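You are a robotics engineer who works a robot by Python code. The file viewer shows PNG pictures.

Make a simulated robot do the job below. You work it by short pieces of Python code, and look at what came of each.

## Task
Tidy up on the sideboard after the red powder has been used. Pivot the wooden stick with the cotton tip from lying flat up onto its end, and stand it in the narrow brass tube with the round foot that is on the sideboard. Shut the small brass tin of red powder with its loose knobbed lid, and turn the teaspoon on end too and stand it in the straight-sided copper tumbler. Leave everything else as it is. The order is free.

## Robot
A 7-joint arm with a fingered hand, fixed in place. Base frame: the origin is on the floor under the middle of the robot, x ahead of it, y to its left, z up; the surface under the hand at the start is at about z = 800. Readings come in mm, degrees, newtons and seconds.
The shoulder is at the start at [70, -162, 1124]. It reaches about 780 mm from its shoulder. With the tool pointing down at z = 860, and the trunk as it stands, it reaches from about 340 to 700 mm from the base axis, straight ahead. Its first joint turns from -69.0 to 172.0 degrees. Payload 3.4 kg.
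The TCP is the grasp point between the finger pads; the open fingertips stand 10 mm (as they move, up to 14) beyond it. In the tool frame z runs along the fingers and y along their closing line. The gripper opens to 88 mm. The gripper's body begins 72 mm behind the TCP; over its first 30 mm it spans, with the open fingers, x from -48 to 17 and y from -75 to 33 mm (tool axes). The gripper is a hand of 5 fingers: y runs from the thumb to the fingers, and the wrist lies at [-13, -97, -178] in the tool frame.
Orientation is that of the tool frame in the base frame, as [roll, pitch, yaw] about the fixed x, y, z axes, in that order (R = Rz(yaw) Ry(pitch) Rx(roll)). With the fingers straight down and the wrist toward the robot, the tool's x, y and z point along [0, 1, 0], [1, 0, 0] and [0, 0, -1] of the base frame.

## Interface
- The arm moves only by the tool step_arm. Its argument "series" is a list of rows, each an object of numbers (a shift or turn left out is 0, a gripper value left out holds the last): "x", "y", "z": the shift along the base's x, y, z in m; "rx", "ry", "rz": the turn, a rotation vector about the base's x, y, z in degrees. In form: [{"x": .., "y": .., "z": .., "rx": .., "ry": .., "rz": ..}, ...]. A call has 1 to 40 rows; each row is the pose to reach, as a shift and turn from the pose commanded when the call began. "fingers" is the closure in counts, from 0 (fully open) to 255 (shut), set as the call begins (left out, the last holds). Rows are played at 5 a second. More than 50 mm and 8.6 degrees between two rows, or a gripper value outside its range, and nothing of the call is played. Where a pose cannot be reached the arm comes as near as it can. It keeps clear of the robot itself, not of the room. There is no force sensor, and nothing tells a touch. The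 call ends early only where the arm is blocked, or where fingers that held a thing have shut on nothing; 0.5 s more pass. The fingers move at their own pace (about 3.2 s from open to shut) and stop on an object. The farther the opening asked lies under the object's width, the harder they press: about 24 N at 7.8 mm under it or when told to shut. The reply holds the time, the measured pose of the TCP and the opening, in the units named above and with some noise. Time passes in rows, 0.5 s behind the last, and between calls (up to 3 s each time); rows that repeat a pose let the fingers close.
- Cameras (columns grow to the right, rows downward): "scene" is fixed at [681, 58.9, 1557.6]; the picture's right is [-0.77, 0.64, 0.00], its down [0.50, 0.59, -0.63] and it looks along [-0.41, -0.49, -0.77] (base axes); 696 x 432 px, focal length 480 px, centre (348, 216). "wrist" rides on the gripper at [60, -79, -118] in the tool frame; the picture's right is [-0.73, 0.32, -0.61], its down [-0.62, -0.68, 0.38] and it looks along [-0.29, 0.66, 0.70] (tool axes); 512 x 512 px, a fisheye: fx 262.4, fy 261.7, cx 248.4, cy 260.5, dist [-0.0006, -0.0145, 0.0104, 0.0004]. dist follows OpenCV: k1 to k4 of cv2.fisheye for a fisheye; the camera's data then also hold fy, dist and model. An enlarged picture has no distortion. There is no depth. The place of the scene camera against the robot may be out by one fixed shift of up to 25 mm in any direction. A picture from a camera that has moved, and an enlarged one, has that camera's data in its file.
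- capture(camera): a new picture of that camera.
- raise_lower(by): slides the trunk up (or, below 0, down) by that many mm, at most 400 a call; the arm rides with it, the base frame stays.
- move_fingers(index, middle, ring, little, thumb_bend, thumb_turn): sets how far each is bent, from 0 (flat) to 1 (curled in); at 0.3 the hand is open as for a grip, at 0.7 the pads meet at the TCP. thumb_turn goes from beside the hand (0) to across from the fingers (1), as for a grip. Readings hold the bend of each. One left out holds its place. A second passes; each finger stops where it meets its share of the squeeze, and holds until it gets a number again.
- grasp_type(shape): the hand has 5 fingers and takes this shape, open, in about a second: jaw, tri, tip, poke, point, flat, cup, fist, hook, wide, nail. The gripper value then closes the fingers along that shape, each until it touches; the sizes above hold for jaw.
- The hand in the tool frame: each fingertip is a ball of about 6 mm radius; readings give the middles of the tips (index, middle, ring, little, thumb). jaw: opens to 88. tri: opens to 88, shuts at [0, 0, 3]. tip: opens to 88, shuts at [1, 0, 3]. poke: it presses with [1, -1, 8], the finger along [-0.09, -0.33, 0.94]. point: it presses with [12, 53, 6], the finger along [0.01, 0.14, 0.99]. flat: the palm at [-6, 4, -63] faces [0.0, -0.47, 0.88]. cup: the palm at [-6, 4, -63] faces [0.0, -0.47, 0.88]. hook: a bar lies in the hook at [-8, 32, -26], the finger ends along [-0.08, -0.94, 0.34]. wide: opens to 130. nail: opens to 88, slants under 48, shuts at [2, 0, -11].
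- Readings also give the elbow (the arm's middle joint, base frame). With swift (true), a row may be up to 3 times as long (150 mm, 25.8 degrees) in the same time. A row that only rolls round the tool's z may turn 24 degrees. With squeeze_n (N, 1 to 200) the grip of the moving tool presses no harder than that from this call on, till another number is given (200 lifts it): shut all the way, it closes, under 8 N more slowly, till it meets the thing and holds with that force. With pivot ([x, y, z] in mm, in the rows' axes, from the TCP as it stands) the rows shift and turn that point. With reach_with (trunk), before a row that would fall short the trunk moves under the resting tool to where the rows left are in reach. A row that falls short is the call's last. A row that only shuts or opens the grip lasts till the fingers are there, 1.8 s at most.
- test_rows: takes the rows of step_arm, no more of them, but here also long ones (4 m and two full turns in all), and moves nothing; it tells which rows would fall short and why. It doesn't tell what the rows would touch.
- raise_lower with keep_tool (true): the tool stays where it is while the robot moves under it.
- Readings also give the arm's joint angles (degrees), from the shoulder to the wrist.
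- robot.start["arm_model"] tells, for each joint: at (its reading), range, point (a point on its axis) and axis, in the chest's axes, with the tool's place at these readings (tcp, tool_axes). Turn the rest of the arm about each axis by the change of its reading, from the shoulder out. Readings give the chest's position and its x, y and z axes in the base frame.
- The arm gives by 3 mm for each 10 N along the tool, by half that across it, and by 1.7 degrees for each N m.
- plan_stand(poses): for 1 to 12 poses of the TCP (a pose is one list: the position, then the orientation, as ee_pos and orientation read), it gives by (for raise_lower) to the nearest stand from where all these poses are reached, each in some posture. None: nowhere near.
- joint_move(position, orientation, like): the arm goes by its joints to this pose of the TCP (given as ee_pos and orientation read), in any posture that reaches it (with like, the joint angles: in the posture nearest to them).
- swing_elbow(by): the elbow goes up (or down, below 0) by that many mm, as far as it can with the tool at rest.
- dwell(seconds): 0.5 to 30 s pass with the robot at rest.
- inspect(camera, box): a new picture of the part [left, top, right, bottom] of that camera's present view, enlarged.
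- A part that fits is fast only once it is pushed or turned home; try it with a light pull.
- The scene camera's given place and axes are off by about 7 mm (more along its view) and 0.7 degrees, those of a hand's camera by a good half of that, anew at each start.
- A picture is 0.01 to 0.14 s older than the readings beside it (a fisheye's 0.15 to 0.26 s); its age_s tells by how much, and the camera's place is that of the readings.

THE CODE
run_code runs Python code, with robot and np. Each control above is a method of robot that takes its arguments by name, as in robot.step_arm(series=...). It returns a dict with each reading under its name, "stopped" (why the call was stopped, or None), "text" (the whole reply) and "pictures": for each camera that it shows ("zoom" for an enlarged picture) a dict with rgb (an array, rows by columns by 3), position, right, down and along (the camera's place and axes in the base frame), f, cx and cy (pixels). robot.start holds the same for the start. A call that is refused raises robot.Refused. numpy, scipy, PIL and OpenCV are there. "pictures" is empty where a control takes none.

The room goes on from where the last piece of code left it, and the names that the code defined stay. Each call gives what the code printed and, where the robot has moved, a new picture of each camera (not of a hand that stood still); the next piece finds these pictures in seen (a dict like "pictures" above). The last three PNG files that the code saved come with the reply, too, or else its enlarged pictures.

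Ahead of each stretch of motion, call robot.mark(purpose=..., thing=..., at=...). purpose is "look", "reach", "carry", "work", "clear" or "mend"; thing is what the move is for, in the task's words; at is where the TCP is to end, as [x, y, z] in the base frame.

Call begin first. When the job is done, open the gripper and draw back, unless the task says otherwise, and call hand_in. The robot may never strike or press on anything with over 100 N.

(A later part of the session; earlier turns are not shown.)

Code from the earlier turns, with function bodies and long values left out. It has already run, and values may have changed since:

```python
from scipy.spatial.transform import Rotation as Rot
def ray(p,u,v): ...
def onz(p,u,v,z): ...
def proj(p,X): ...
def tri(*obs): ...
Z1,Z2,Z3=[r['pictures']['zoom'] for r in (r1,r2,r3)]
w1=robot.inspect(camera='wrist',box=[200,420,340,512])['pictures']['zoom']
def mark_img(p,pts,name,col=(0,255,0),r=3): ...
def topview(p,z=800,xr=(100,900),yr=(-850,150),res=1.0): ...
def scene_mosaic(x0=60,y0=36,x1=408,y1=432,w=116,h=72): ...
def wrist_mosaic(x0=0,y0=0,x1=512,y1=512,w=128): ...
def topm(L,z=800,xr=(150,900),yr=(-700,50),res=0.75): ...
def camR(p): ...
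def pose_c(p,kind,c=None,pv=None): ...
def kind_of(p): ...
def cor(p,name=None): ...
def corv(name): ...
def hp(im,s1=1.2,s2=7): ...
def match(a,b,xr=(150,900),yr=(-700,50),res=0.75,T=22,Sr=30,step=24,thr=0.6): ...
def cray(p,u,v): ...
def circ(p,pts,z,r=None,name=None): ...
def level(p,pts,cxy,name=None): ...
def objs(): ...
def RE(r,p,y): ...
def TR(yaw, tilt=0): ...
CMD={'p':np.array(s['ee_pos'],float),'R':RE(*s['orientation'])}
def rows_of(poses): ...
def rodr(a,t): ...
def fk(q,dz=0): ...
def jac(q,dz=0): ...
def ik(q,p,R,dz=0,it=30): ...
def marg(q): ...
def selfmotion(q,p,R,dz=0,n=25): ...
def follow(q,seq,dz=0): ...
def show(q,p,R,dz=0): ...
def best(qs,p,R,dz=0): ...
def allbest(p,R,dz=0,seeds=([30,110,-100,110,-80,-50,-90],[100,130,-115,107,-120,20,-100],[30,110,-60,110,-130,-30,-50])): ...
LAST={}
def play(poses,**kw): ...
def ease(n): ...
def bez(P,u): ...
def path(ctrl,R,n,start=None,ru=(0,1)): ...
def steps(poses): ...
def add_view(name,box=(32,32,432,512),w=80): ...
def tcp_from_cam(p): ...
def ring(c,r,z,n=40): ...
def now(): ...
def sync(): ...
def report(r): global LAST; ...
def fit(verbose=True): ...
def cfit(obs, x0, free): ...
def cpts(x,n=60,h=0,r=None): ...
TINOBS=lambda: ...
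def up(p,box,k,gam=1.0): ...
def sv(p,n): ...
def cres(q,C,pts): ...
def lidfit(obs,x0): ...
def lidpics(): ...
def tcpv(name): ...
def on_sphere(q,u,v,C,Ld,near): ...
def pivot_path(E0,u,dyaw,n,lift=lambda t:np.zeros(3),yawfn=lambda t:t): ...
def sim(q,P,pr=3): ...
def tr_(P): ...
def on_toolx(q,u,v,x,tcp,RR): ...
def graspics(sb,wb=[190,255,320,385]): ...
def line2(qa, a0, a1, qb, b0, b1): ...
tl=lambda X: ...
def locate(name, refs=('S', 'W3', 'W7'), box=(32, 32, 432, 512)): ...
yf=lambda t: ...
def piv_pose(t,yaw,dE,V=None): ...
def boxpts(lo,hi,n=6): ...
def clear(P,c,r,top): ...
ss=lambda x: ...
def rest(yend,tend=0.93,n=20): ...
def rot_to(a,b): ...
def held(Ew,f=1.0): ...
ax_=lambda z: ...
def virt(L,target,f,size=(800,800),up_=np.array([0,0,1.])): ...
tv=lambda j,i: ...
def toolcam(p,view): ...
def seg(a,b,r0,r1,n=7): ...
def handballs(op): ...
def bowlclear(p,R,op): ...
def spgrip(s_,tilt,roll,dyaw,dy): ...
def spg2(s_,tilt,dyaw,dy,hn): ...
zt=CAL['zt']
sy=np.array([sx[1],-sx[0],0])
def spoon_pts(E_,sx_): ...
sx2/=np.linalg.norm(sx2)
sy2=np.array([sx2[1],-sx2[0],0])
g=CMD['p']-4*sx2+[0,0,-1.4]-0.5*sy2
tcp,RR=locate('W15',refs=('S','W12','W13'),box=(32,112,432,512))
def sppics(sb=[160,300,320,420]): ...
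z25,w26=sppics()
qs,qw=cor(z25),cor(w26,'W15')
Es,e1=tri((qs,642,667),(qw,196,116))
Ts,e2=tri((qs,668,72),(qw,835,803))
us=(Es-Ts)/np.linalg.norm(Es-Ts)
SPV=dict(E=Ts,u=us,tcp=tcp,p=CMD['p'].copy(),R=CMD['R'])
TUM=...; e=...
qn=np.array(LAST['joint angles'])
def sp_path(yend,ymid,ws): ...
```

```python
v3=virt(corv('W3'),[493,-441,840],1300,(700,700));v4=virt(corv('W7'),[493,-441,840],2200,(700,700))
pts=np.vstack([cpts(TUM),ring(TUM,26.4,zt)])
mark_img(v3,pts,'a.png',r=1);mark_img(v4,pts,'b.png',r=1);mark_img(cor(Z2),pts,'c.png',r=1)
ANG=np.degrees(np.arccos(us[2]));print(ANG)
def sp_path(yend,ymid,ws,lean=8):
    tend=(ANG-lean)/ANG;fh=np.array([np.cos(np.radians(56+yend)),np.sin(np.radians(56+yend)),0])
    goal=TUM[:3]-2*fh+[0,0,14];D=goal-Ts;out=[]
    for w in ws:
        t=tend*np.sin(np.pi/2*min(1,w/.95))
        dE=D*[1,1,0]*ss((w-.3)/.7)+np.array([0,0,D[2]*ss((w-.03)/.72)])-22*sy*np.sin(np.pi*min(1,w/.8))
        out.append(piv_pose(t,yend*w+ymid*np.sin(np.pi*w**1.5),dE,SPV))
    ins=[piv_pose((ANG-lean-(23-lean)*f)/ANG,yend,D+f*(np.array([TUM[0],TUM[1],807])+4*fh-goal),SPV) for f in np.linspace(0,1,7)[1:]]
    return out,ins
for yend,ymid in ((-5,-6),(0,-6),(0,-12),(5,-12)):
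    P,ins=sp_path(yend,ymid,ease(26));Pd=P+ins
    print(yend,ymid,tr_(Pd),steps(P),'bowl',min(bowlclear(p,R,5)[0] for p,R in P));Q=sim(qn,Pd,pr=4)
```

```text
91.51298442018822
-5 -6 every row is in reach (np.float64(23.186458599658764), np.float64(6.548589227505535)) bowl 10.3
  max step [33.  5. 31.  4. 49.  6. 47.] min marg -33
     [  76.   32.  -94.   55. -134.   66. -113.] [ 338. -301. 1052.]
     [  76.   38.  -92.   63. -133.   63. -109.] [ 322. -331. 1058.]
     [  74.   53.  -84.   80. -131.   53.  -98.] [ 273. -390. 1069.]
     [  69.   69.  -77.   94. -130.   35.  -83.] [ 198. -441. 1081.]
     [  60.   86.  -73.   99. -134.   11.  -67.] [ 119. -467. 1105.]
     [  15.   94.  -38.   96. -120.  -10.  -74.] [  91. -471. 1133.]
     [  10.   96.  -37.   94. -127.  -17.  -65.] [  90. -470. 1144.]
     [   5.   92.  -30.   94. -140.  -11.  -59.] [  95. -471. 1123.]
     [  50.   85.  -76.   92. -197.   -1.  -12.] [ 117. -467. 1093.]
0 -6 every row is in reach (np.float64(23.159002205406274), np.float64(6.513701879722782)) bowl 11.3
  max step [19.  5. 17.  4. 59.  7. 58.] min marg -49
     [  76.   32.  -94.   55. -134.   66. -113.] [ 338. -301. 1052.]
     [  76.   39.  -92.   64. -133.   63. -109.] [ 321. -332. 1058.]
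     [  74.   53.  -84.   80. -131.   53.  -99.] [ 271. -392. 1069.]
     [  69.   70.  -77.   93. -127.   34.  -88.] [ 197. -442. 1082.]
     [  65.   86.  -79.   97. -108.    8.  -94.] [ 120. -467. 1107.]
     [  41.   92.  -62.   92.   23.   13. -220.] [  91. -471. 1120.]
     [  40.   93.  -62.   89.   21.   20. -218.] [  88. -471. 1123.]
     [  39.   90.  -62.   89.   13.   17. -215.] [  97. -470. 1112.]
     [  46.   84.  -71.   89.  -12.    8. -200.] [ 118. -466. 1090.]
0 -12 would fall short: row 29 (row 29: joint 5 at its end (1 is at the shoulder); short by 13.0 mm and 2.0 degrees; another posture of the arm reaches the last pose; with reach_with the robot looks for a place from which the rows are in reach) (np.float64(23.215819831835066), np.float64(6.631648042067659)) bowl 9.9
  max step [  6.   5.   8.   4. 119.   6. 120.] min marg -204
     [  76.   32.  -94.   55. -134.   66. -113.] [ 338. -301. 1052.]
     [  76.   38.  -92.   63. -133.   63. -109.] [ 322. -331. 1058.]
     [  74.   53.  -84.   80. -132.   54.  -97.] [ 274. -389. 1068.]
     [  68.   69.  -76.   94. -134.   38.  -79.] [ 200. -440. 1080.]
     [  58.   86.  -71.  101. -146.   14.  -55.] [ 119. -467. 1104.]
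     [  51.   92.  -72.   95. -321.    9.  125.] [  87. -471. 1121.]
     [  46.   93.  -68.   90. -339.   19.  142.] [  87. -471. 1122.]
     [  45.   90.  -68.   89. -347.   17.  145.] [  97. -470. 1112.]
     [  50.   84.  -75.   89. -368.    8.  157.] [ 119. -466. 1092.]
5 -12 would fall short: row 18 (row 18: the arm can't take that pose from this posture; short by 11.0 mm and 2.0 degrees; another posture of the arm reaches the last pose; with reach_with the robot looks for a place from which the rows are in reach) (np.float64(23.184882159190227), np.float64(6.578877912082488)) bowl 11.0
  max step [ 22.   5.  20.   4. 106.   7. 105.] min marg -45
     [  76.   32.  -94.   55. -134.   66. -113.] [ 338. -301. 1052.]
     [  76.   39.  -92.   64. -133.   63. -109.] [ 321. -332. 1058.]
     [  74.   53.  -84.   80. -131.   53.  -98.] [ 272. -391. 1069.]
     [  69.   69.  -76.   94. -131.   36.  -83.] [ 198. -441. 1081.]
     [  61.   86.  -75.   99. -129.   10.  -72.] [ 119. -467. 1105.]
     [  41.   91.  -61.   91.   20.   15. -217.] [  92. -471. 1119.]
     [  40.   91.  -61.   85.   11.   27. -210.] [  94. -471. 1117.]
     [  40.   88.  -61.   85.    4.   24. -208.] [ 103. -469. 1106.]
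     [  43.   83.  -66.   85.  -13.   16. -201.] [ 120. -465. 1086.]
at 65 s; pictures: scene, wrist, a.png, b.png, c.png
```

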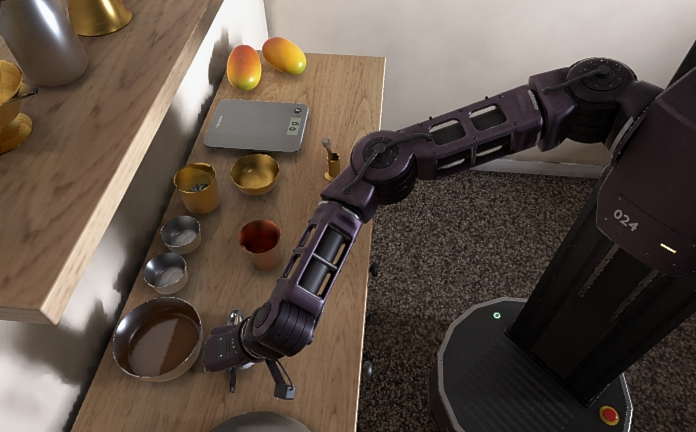

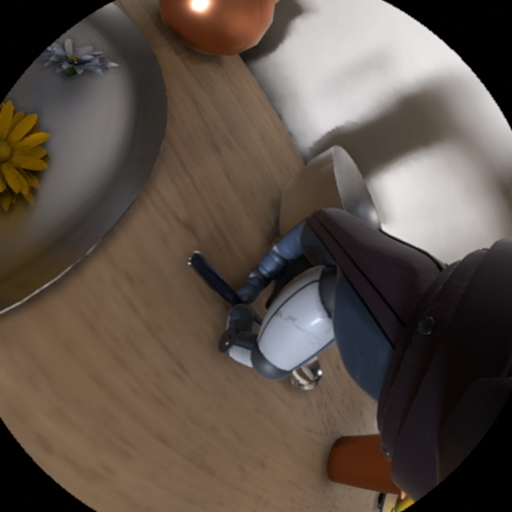

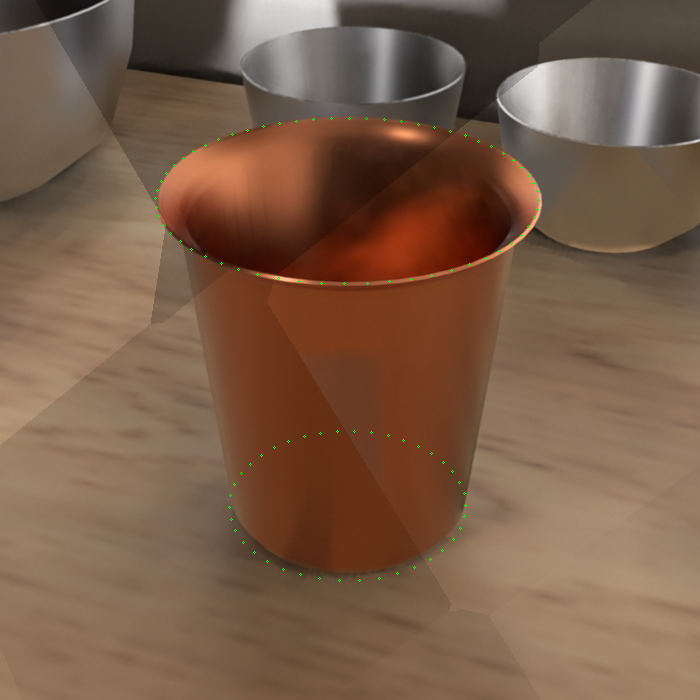

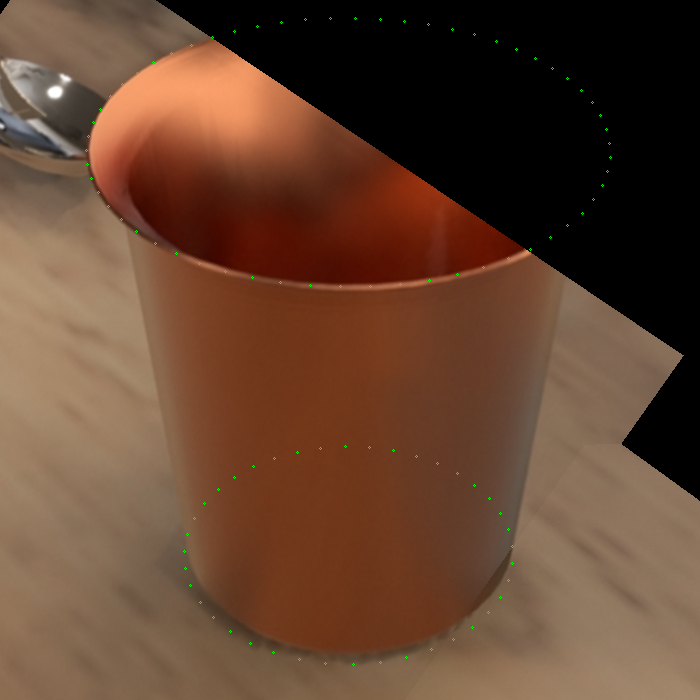

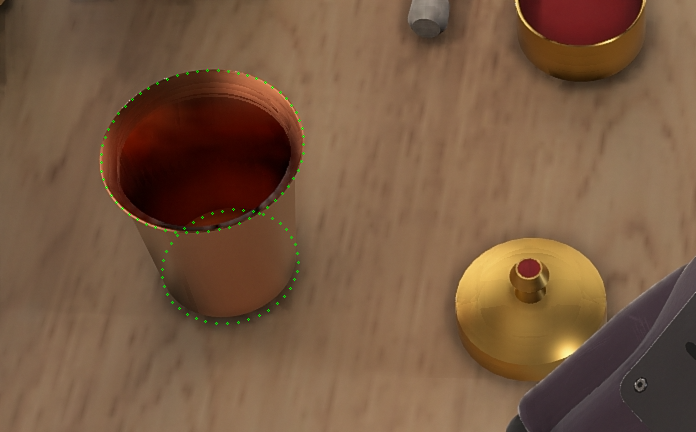

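```python
def sp_path(yend,ymid,ws,lean=3,lean2=10):
    tend=(ANG-lean)/ANG;fh=np.array([np.cos(np.radians(56+yend)),np.sin(np.radians(56+yend)),0])
    goal=TUM[:3]-2*fh+[0,0,14];D=goal-Ts;out=[]
    for w in ws:
        t=tend*np.sin(np.pi/2*min(1,w/.95))
        dE=D*[1,1,0]*ss((w-.3)/.7)+np.array([0,0,D[2]*ss((w-.03)/.72)])-22*sy*np.sin(np.pi*min(1,w/.8))
        out.append(piv_pose(t,yend*w+ymid*np.sin(np.pi*w**1.5),dE,SPV))
    ins=[piv_pose((ANG-lean-(lean2-lean)*f)/ANG,yend,D+f*(np.array([TUM[0],TUM[1],809])+8*fh-goal),SPV) for f in np.linspace(0,1,7)[1:]]
    return out,ins
Tt=tl(Ts);OFF=tcp-CMD['p']
def tipclear(P):
    X=np.array([R.apply(Tt)+p+OFF for p,R in P]);return np.hypot(np.maximum(np.linalg.norm(X[:,:2]-TUM[:2],axis=1)-37,0),np.maximum(X[:,2]-876,0)).min().round(1),X[:,2].min().round(1)
for yend,ymid in ((-8,-2),(-8,-4),(-8,-6),(-5,-4),(-5,-6),(-5,-8)):
    P,ins=sp_path(yend,ymid,ease(26));Pd=P+ins
    print(yend,ymid,tr_(Pd),steps(P),'bowl',min(bowlclear(p,R,5)[0] for p,R in P),'tip',tipclear(P));Q=sim(qn,Pd,pr=0);print(Q[[13,15,17,19,26,-1]].round())
```

```text
-8 -2 every row is in reach (np.float64(23.65549756469668), np.float64(6.893871930267511)) bowl 10.2 tip (np.float64(13.7), np.float64(807.9))
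  max step [17.  5. 15.  5.  3.  7.  5.] min marg 15
[[  65.   76.  -75.   95. -127.   23.  -82.]
 [  61.   84.  -74.   97. -126.    9.  -76.]
 [  40.   89.  -58.   96. -125.   -3.  -73.]
 [  37.   92.  -60.   95. -120.  -12.  -73.]
 [  36.   95.  -63.   95. -118.  -19.  -73.]
 [  34.   86.  -65.   90. -110.  -16.  -91.]]
-8 -4 every row is in reach (np.float64(23.677074864561064), np.float64(6.921173286643196)) bowl 9.7 tip (np.float64(13.7), np.float64(807.9))
  max step [48.  5. 47.  4. 36.  7. 36.] min marg -31
[[  65.   76.  -74.   96. -131.   25.  -77.]
 [  57.   84.  -71.   99. -138.   12.  -64.]
 [   1.   87.  -17.   98. -187.    2.  -11.]
 [ -30.   81.   18.   96. -190.   -5.  -11.]
 [ -38.   78.   27.   95. -192.  -11.  -11.]
 [ -11.   74.   -5.   90. -195.   -7.  -18.]]
-8 -6 every row is in reach (np.float64(23.701577263054425), np.float64(6.956625742059464)) bowl 9.2 tip (np.float64(13.7), np.float64(807.9))
  max step [22.  5. 19.  4. 52.  6. 55.] min marg -132
[[  64.   75.  -74.   97. -135.   27.  -73.]
 [  55.   83.  -69.  100. -147.   14.  -55.]
 [  25.   89.  -43.   99. -208.    5.   12.]
 [  18.   93.  -43.   97. -275.   13.   84.]
 [  13.   97.  -44.   95. -292.   22.  103.]
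 [  14.   84.  -43.   90. -296.   14.   93.]]
-5 -4 every row is in reach (np.float64(23.658820803665225), np.float64(6.90199462685146)) bowl 10.3 tip (np.float64(13.7), np.float64(807.9))
  max step [2. 5. 3. 4. 2. 7. 4.] min marg 15
[[  65.   76.  -75.   96. -127.   23.  -82.]
 [  61.   84.  -74.   97. -127.   10.  -75.]
 [  59.   89.  -77.   96. -127.   -3.  -70.]
 [  58.   92.  -80.   94. -130.  -13.  -65.]
 [  55.   94.  -80.   92. -135.  -20.  -58.]
 [  51.   86.  -84.   87. -122.  -19.  -79.]]
-5 -6 every row is in reach (np.float64(23.68067479937347), np.float64(6.932004519397241)) bowl 9.8 tip (np.float64(13.7), np.float64(807.9))
  max step [48.  5. 47.  4. 32.  7. 33.] min marg -27
[[  64.   75.  -74.   96. -132.   25.  -76.]
 [  57.   84.  -71.   99. -139.   12.  -63.]
 [   1.   87.  -17.   98. -184.    1.  -15.]
 [ -30.   82.   17.   95. -186.   -6.  -15.]
 [ -36.   79.   25.   92. -188.  -16.  -15.]
 [  -9.   75.   -8.   87. -191.  -12.  -22.]]
-5 -8 every row is in reach (np.float64(23.70545308466516), np.float64(6.970127406489827)) bowl 9.3 tip (np.float64(13.7), np.float64(807.9))
  max step [24.  5. 21.  4. 58.  6. 61.] min marg -155
[[  64.   75.  -73.   97. -136.   27.  -72.]
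 [  55.   83.  -69.  100. -147.   14.  -54.]
 [  23.   89.  -41.   99. -210.    5.   13.]
 [  13.   93.  -38.   96. -282.   13.   91.]
 [   5.   96.  -36.   92. -302.   25.  113.]
 [   9.   83.  -36.   87. -319.   15.  114.]]
at 65 s; pictures: scene, wrist
```

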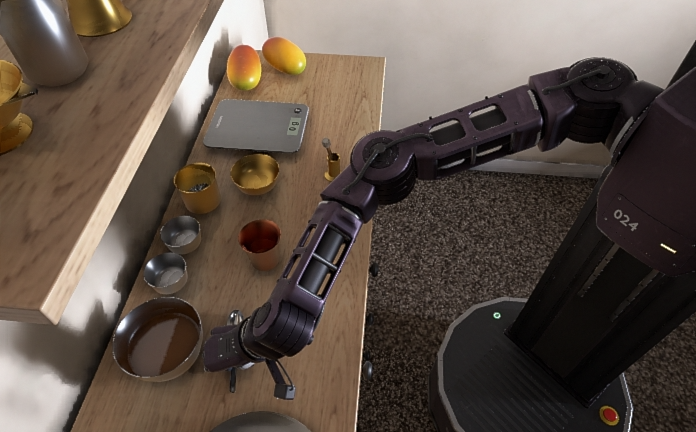

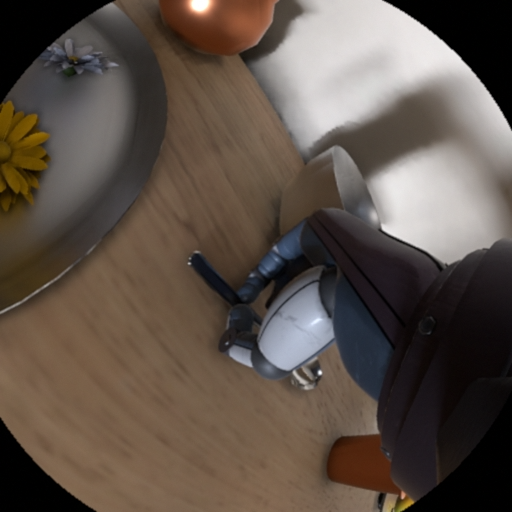

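```python
P,_=sp_path(-5,-3.5,0.16*ease(8))
print(tr_(P),steps(P),[float(bowlclear(p,R,5)[0]) for p,R in P])
robot.mark(purpose='carry',thing='teaspoon',at=[514,-415,902])
r=play(P)
z26,w27=sppics([160,270,320,390])
```

```text
every row is in reach (np.float64(8.868073719351514), np.float64(4.282202874105735)) [11.6, 11.2, 11.0, 11.0, 10.8, 10.5, 11.3, 12.1]
t 66.9; ee_pos [635.6, -296.7, 843.1]; orientation [179.4, -10.2, 56.1]; opening 2.4; bend [0.75, 1.0, 1.0, 1.0, 0.51, 1.0]; fingertips [[2.9, 6.4, -11.2], [-7.2, -3.1, -48.0], [-21.2, -3.9, -53.2], [-29.8, -5.3, -57.5], [2.3, -8.4, -11.9]]; joint angles [74.9, 48.3, -86.8, 76.1, -132.2, 57.1, -101.3]; elbow [290.4, -372.8, 1065.7]; chest position [1.0, -2.2, 1124.4]; 
  stopped None | cmd [ 636.34 -299.38  841.83] err [-0.74  2.68  1.27] [ 0.09  0.02 -0.03]
at 67 s; pictures: scene, wrist, a.png, b.png
```

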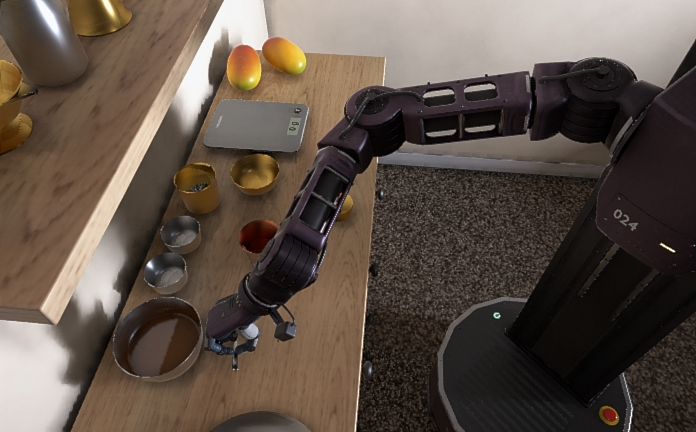

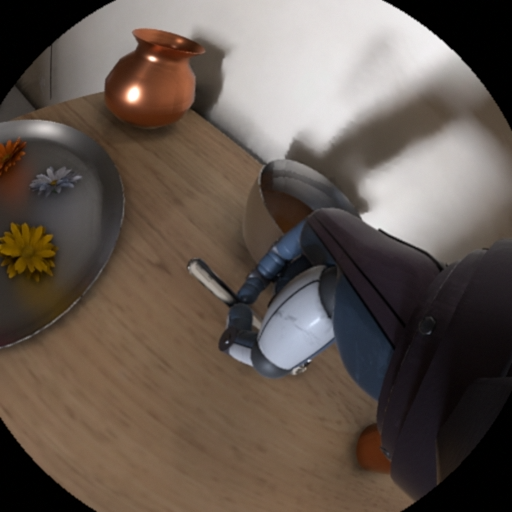

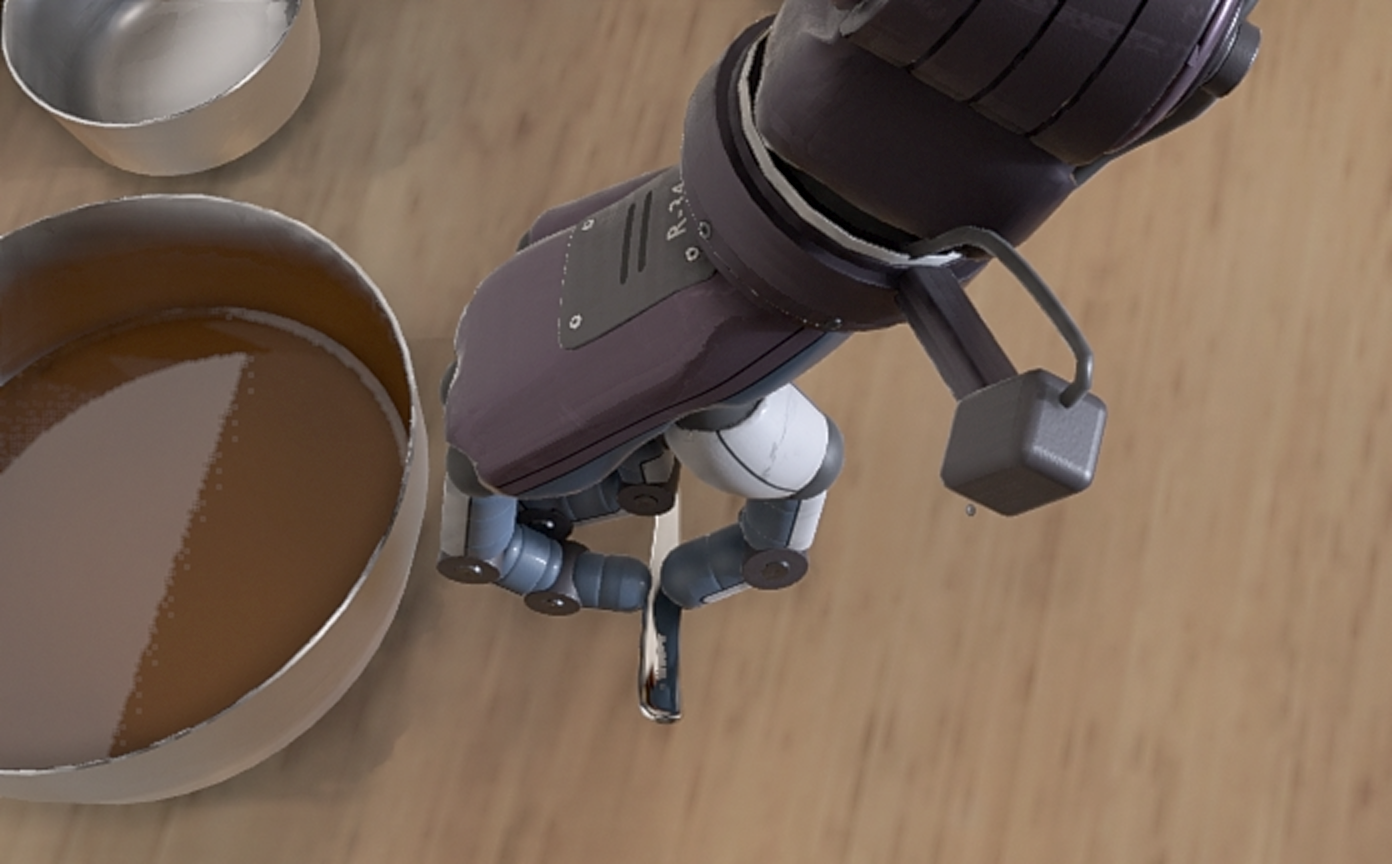

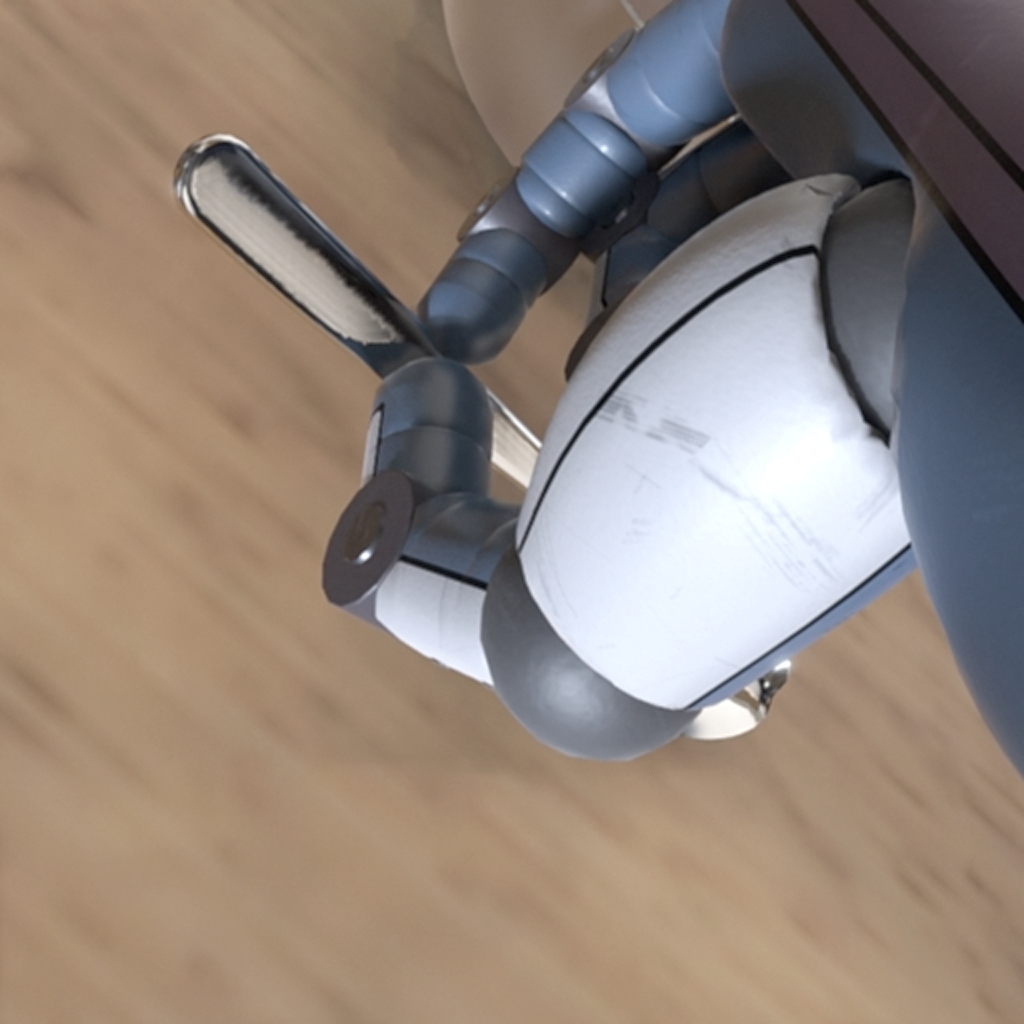

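```python
tcp,RR=locate('W16',refs=('S','W12','W13'),box=(32,112,432,512));print(tcp)
z26,w27=sppics([160,270,320,390])
qs,qw=cor(z26),cor(w27,'W16')
E3,e=tri((qs,660,718),(qw,193,148));print(E3,e,tl(E3))
T3=on_sphere(qw,777,690,E3,139,tcp+RR.apply(Tt));print(T3,tl(T3),'was',Tt)
z27=up(robot.inspect(camera='scene',box=[210,332,260,376])['pictures']['zoom'],(100,0,600,432),2,.7);sv(z27,'a.png')
w28=up(robot.inspect(camera='wrist',box=[210,275,270,335])['pictures']['zoom'],(0,0,512,512),2,.7);sv(w28,'b.png')
```

```text
W16 [ 591.2 -221.5  967.4] [ 591.2 -221.5  967.4] [ 591.2 -221.5  967.4]
188 [-0.59 -0.76  0.64 -0.3   0.3   0.01]
[ 634.8  -299.28  843.11]
[ 651.06 -264.74  870.14] [0.1111662306199162, 0.11116623062001676] [ 41.79  -5.62 -20.25]
[ 597.08 -376.17  806.97] [-89.77  11.46  21.24] was [-94.82  -3.27  11.4 ]
at 67 s; pictures: a.png, b.png
```

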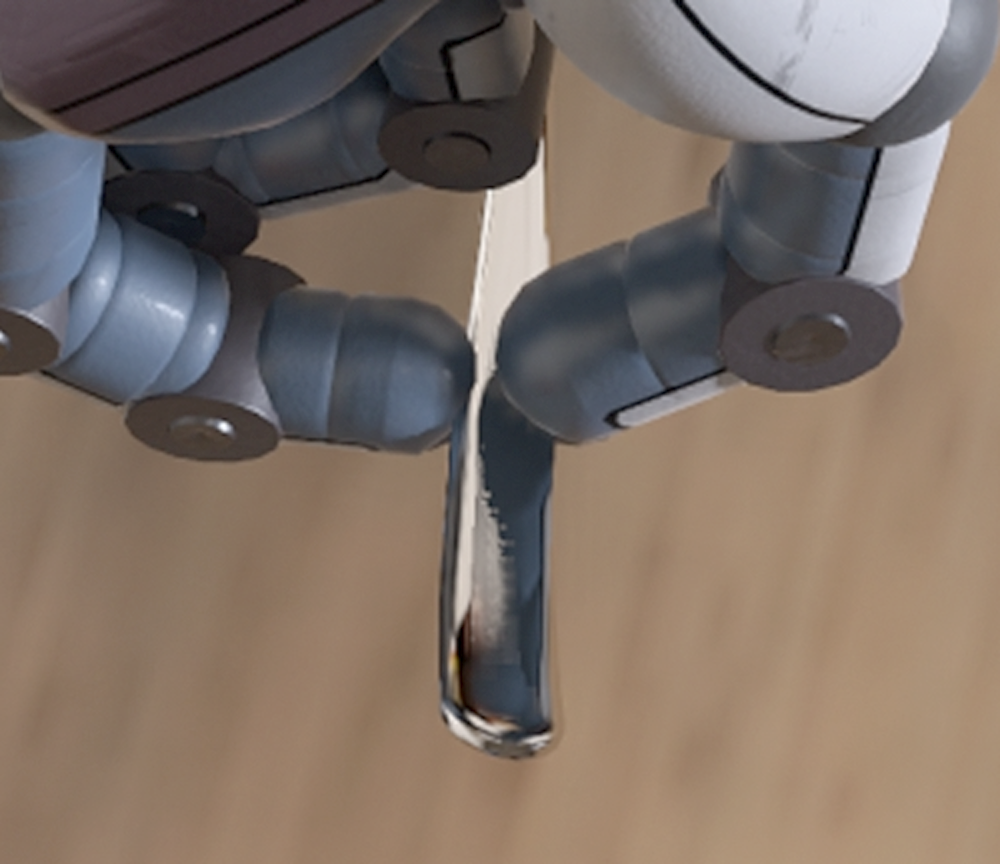

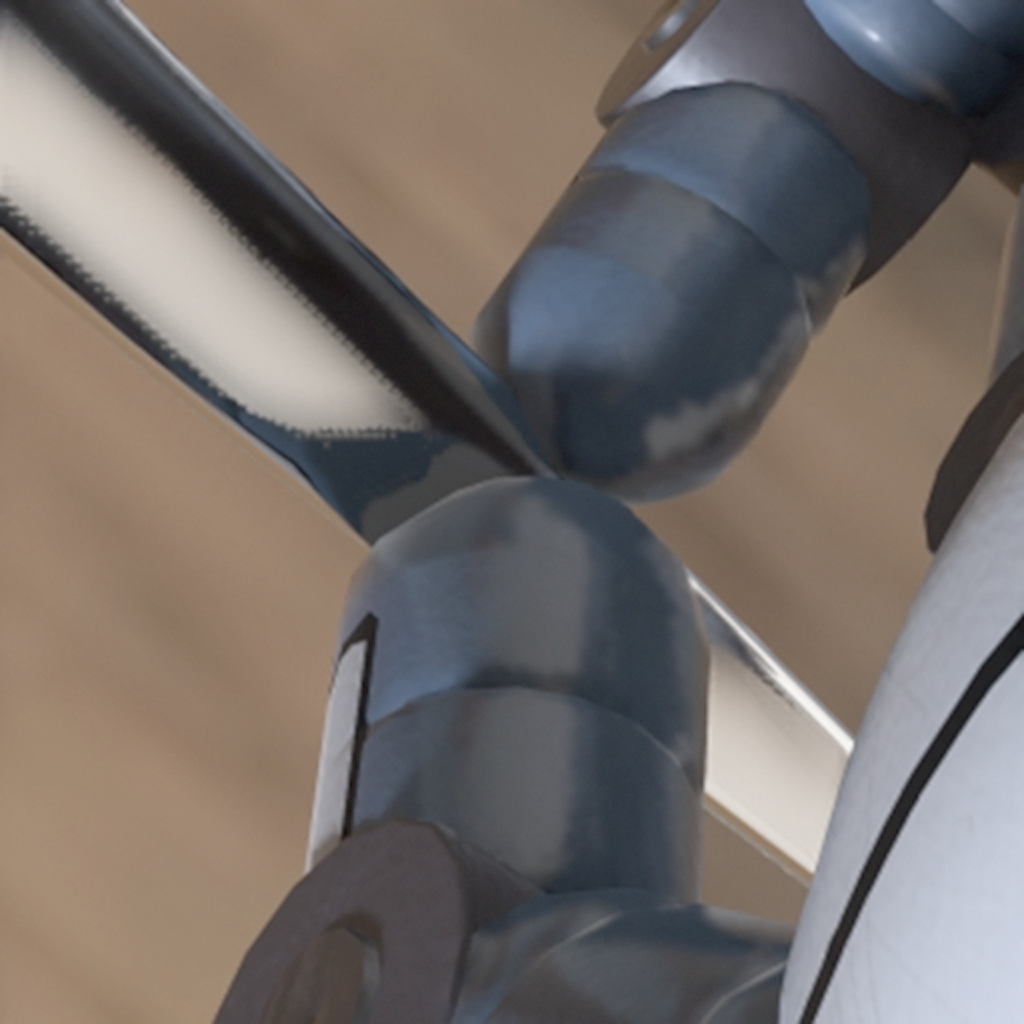

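```python
Tt=tl(T3);Et=tl(E3);qn=np.array(LAST['joint angles'])
best_=None
for ymid in (-1.5,-2.5,-3.5,-4.5):
    ws=0.16+0.84*ease(19);P,ins=sp_path(-5,ymid,ws,lean=5)
    corr=TUM[:3]+[0,0,17]-(P[-1][1].apply(Tt)+P[-1][0]+OFF)
    P=[(p+corr*ss((w-.16)/.7),R) for (p,R),w in zip(P,ws)];ins=[(p+corr,R) for p,R in ins]
    t_=tr_(P+ins);print(ymid,corr,t_,steps(P),'bowl',min(bowlclear(p,R,5)[0] for p,R in P),'tip',tipclear(P));Q=sim(qn,P+ins,pr=0)
    c=np.abs(np.diff(Q,axis=0)).sum()
    if t_.startswith('every') and (best_ is None or c<best_[0]):best_=(c,P,ymid)
c,P,ymid=best_;print('take',ymid)
assert tipclear(P)[0]>8 and steps(P)[1]<8.6
r=play(P)
tcp,RR=locate('W17',refs=('S','W1','W3'),box=(64,272,384,512));print(tcp)
z28,w29=sppics([185,160,335,280])
```

```text
-1.5 [-17.35   2.55   0.53] every row is in reach (np.float64(28.0003245807949), np.float64(6.84797816059866)) bowl 13.4 tip (np.float64(16.0), np.float64(807.1))
  max step [  2.   5.   4.   3. 102.   8.  99.] min marg -93
-2.5 [-17.35   2.55   0.53] every row is in reach (np.float64(28.01612890232792), np.float64(6.858146090742379)) bowl 13.1 tip (np.float64(16.0), np.float64(807.1))
  max step [ 31.   5.  32.   3. 131.   8. 130.] min marg -95
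-3.5 [-17.35   2.55   0.53] every row is in reach (np.float64(28.032253121212342), np.float64(6.870627352035536)) bowl 12.8 tip (np.float64(16.0), np.float64(807.1))
  max step [48.  5. 49.  4. 22.  8. 23.] min marg -5
-4.5 [-17.35   2.55   0.53] every row is in reach (np.float64(28.048698339732383), np.float64(6.8854093642687255)) bowl 12.5 tip (np.float64(16.0), np.float64(807.1))
  max step [78.  8. 76.  4. 98.  8. 97.] min marg -82
take -3.5
t 71.6; ee_pos [485.3, -427.9, 984.0]; orientation [175.3, -73.5, 55.6]; opening 0.3; bend [0.75, 1.0, 1.0, 1.0, 0.51, 1.0]; fingertips [[2.4, 4.9, -10.5], [-7.2, -3.1, -48.0], [-21.2, -3.9, -53.2], [-29.8, -5.3, -57.5], [2.6, -8.2, -11.1]]; joint angles [50.5, 97.5, -76.3, 97.6, -130.9, -17.8, -62.8]; elbow [62.6, -472.9, 1135.5]; chest position [0.2, -3.1, 1121.2]; 
  stopped None | cmd [ 487.25 -428.28  983.65] err [-1.95  0.38  0.35] [0.25 0.25 0.01]
W17 [ 362.9 -452.8 1072. ] [ 362.9 -452.8 1072. ] [ 591.2 -221.5  967.4]
320 [-0.81  0.67  0.86  0.05 -0.   -0.04]
[ 484.83 -428.79  984.07]
at 72 s; pictures: scene, wrist, a.png, b.png
```

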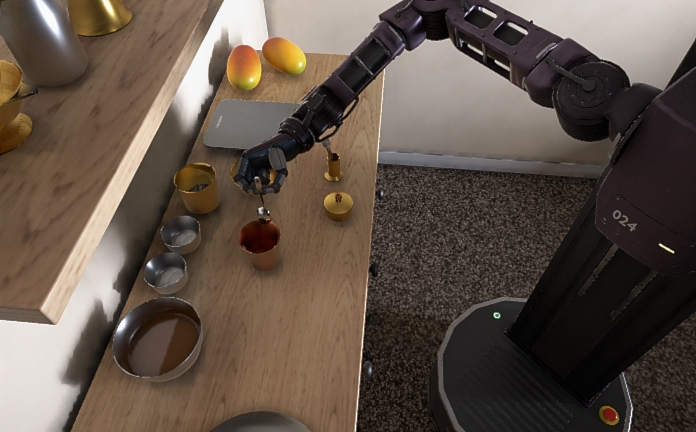

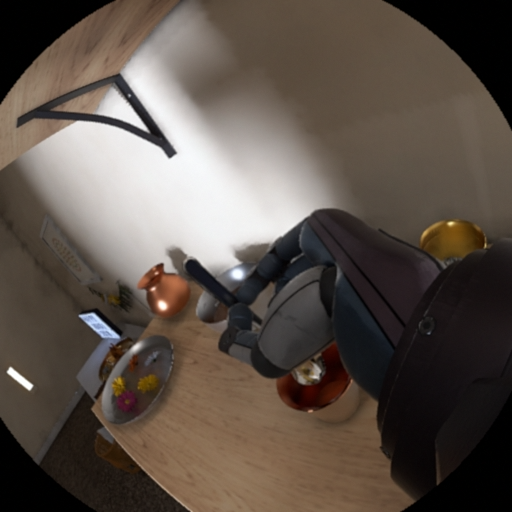

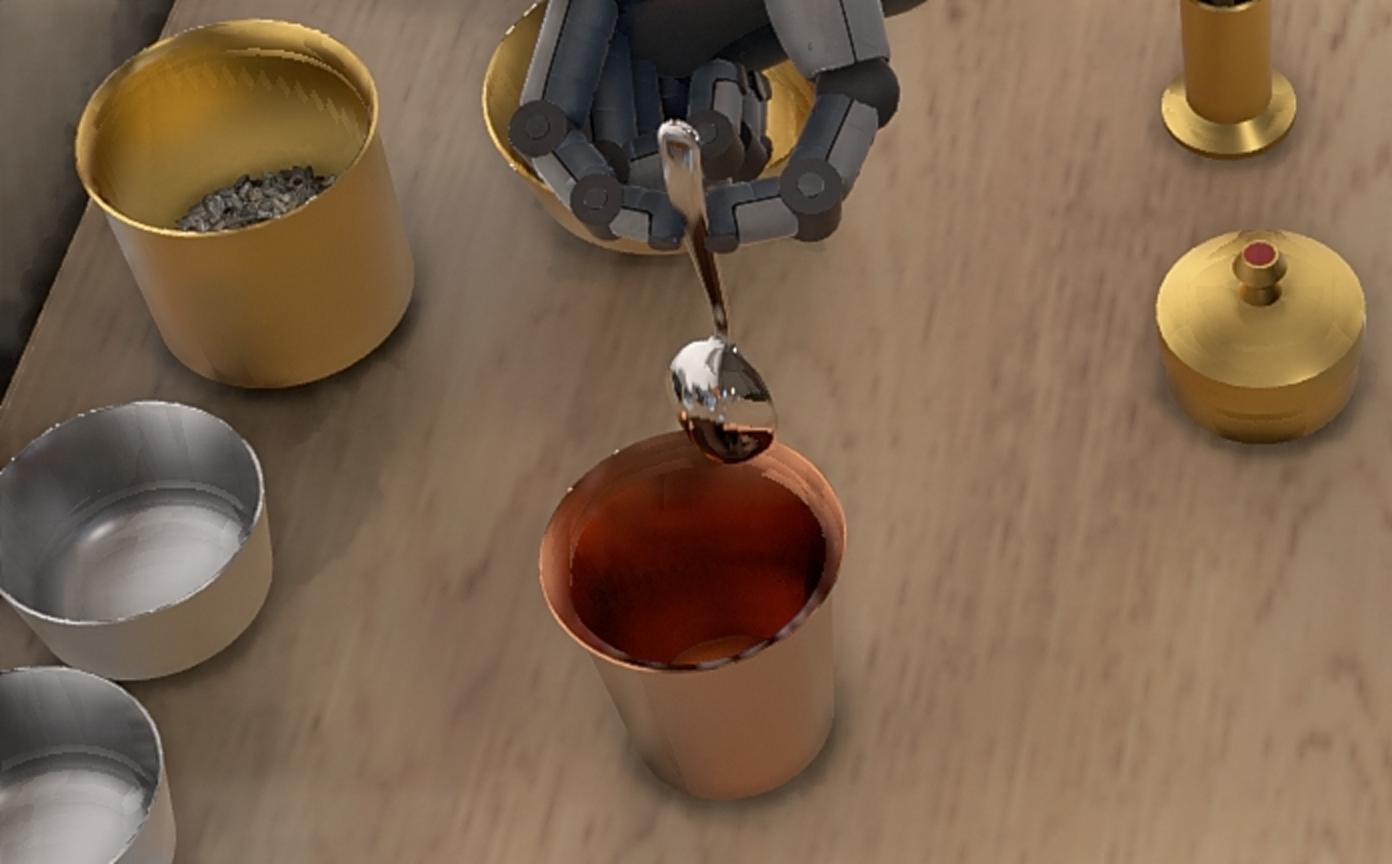

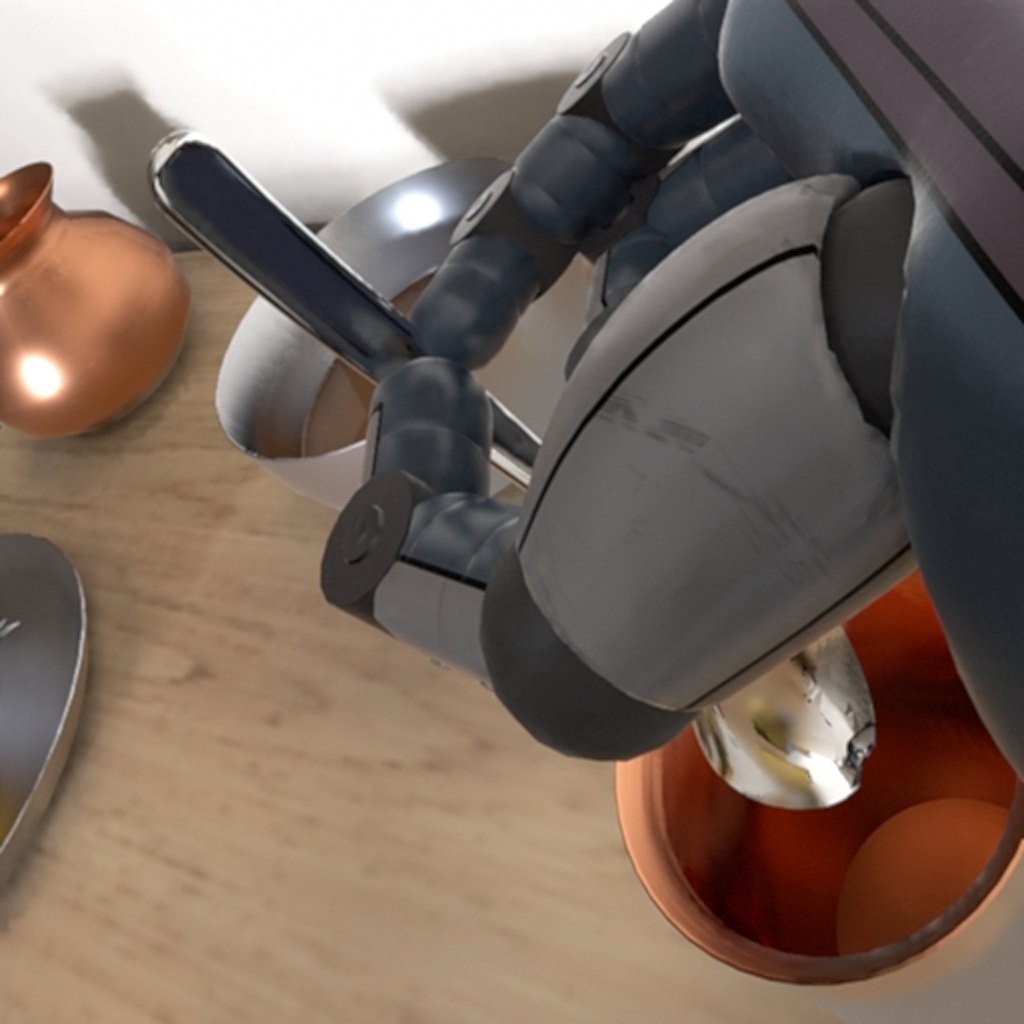

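```python
qs,qw=cor(z28),cor(w29,'W17')
E4,e=tri((qs,676,121),(qw,168,141));print(E4,e,tl(E4))
T4,e=tri((qs,742,456),(qw,864,752));print(T4,e,tl(T4),np.linalg.norm(T4-E4))
u4=(E4-T4)/np.linalg.norm(E4-T4);print('axis',u4,'tip from centre',T4-TUM[:3])
FL,e=cfit([(qw,[(836,930),(850,870),(900,813),(960,797),(1005,806)]),(qs,[(670,662),(700,641),(735,635),(765,639)])],[TUM[0],TUM[1],803,23,0,0],[2,3]);print('floor',FL,e)
def hb2():
    B=[handballs(2),seg([-9,27.5,-27],[-8,3,-29],7,6.5),seg([-23,23,-31],[-22,2,-34],7,6.5),seg([-33,15,-41],[-31,-1,-43],6.5,6.5),seg([-31,-1,-43],[-30,-6,-56],6.5,6),
       seg([-39,14,-76],[-36,-35,-110],9,12),seg([-36,-35,-110],[-13,-65,-135],12,36),seg([-13,-65,-135],[-13,-97,-178],36,48)]
    return np.vstack(B)
HB=hb2();RIM=cpts(TUM,90)
def rimclear(p,R,H=HB):
    X=R.apply(H[:,:3])+p;d=np.linalg.norm(X[:,None]-RIM,axis=2).min(1)-H[:,3];return round(float(d.min()),1),H[d.argmin(),:3].round()
fh=RR.apply([0,0,1]);fh[2]=0;fh/=np.linalg.norm(fh);yy=np.array([fh[1],-fh[0],0]);print(fh,u4@fh,u4@yy)
for dl in (0,4,8):
    for off in (0,6):
        dR=Rot.from_rotvec(-yy*np.radians(dl));tip=np.array([TUM[0],TUM[1],FL[2]+3])+off*fh
        p=tip+dR.apply(tcp-T4);R=dR*RR;print(dl,off,p,dR.apply(u4)@fh,rimclear(p,R),tr_([(p-tcp+CMD['p'],dR*CMD['R'])]))
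```

```text
[ 481.63 -427.   1029.27] [0.42274102696072124, 0.42274102696072136] [ 43.25  -2.59 -13.38]
[ 474.98 -446.69  891.67] [1.4852522637477847, 1.4852522637474486] [-94.38   1.53   6.81] 139.16435305693324
axis [0.05 0.14 0.99] tip from centre [-18.81  -6.06  15.65]
floor [ 493.78 -440.62  802.55   25.06    0.      0.  ] 1.950891592564806
[0.64 0.77 0.  ] 0.13962726514616755 -0.05288242516854789
0 0 [ 503.64 -422.73  897.95] 0.13962726514616755 (-3.8, array([-34.,  15., -46.])) every row is in reach
0 6 [ 507.45 -418.09  897.95] 0.13962726514616755 (-3.5, array([-35.,  15., -51.])) every row is in reach
4 0 [ 507.7  -417.79  896.33] 0.20826171478414185 (-1.2, array([-35.,  15., -51.])) every row is in reach
4 6 [ 511.51 -413.15  896.33] 0.20826171478414185 (-0.4, array([-36.,  16., -57.])) every row is in reach
8 0 [ 511.68 -412.95  894.26] 0.2758815342820822 (2.1, array([-36.,  16., -57.])) every row is in reach
8 6 [ 515.49 -408.31  894.26] 0.2758815342820822 (3.3, array([-37.,  16., -63.])) every row is in reach
at 72 s; pictures: scene, wrist
```

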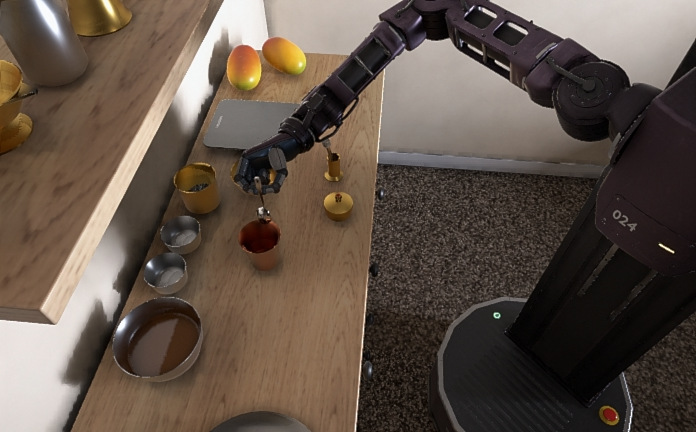

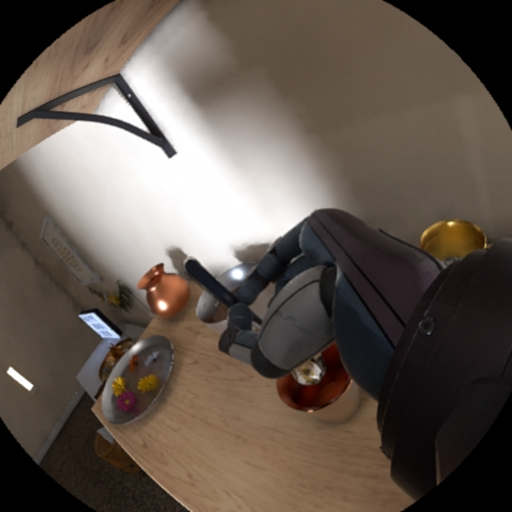

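```python
tipg=np.array([TUM[0],TUM[1],FL[2]+3.5])+5*fh
P=[];PR=[]
for w in ease(13):
    tip=bez([T4,TUM[:3]+[0,0,8],TUM[:3]+[0,0,-20]+2*fh,tipg],w);dR=Rot.from_rotvec(-yy*np.radians(10*w))
    p=tip+dR.apply(tcp-T4);PR.append((p,dR*RR,tip));P.append((p-tcp+CMD['p'],dR*CMD['R']))
t_=tr_(P);print(t_,steps(P),rimclear(*PR[-1][:2]));print([(round(float(np.linalg.norm((t-TUM[:3])[:2]))),round(float(t[2]))) for _,_,t in PR])
Q=sim(np.array(LAST['joint angles']),P,pr=4)
assert t_.startswith('every') and rimclear(*PR[-1][:2])[0]>4
r=play(P)
z29,w30=sppics([185,160,335,280])
```

```text
every row is in reach (np.float64(12.728467322699311), np.float64(1.1515703231679513)) (5.3, array([-37.,  16., -63.]))
[(19, 891), (16, 890), (13, 887), (9, 883), (5, 877), (3, 869), (1, 860), (2, 848), (3, 837), (4, 825), (4, 815), (5, 809), (5, 806)]
  max step [1. 1. 1. 2. 3. 1. 4.] min marg 29
     [  50.   98.  -76.   98. -131.  -18.  -63.] [  65. -471. 1137.]
     [  50.   94.  -75.   95. -134.  -15.  -62.] [  78. -471. 1127.]
     [  50.   90.  -76.   93. -131.  -11.  -70.] [  97. -470. 1110.]
     [  46.   86.  -76.   91. -120.  -11.  -84.] [ 112. -467. 1093.]
t 74.6; ee_pos [519.6, -403.9, 893.1]; orientation [176.9, -63.7, 54.3]; opening 0.3; bend [0.75, 1.0, 1.0, 1.0, 0.51, 1.0]; fingertips [[2.4, 4.9, -10.5], [-7.2, -3.1, -48.0], [-21.2, -3.9, -53.2], [-29.8, -5.3, -57.5], [2.6, -8.2, -11.1]]; joint angles [45.3, 85.7, -75.2, 91.4, -118.7, -10.7, -85.3]; elbow [111.1, -466.8, 1094.3]; chest position [0.5, -3.0, 1121.2]; 
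  stopped None | cmd [ 519.23 -406.2   893.14] err [ 0.37  2.3  -0.04] [0.3  0.01 0.16]
at 75 s; pictures: scene, wrist, a.png, b.png
```

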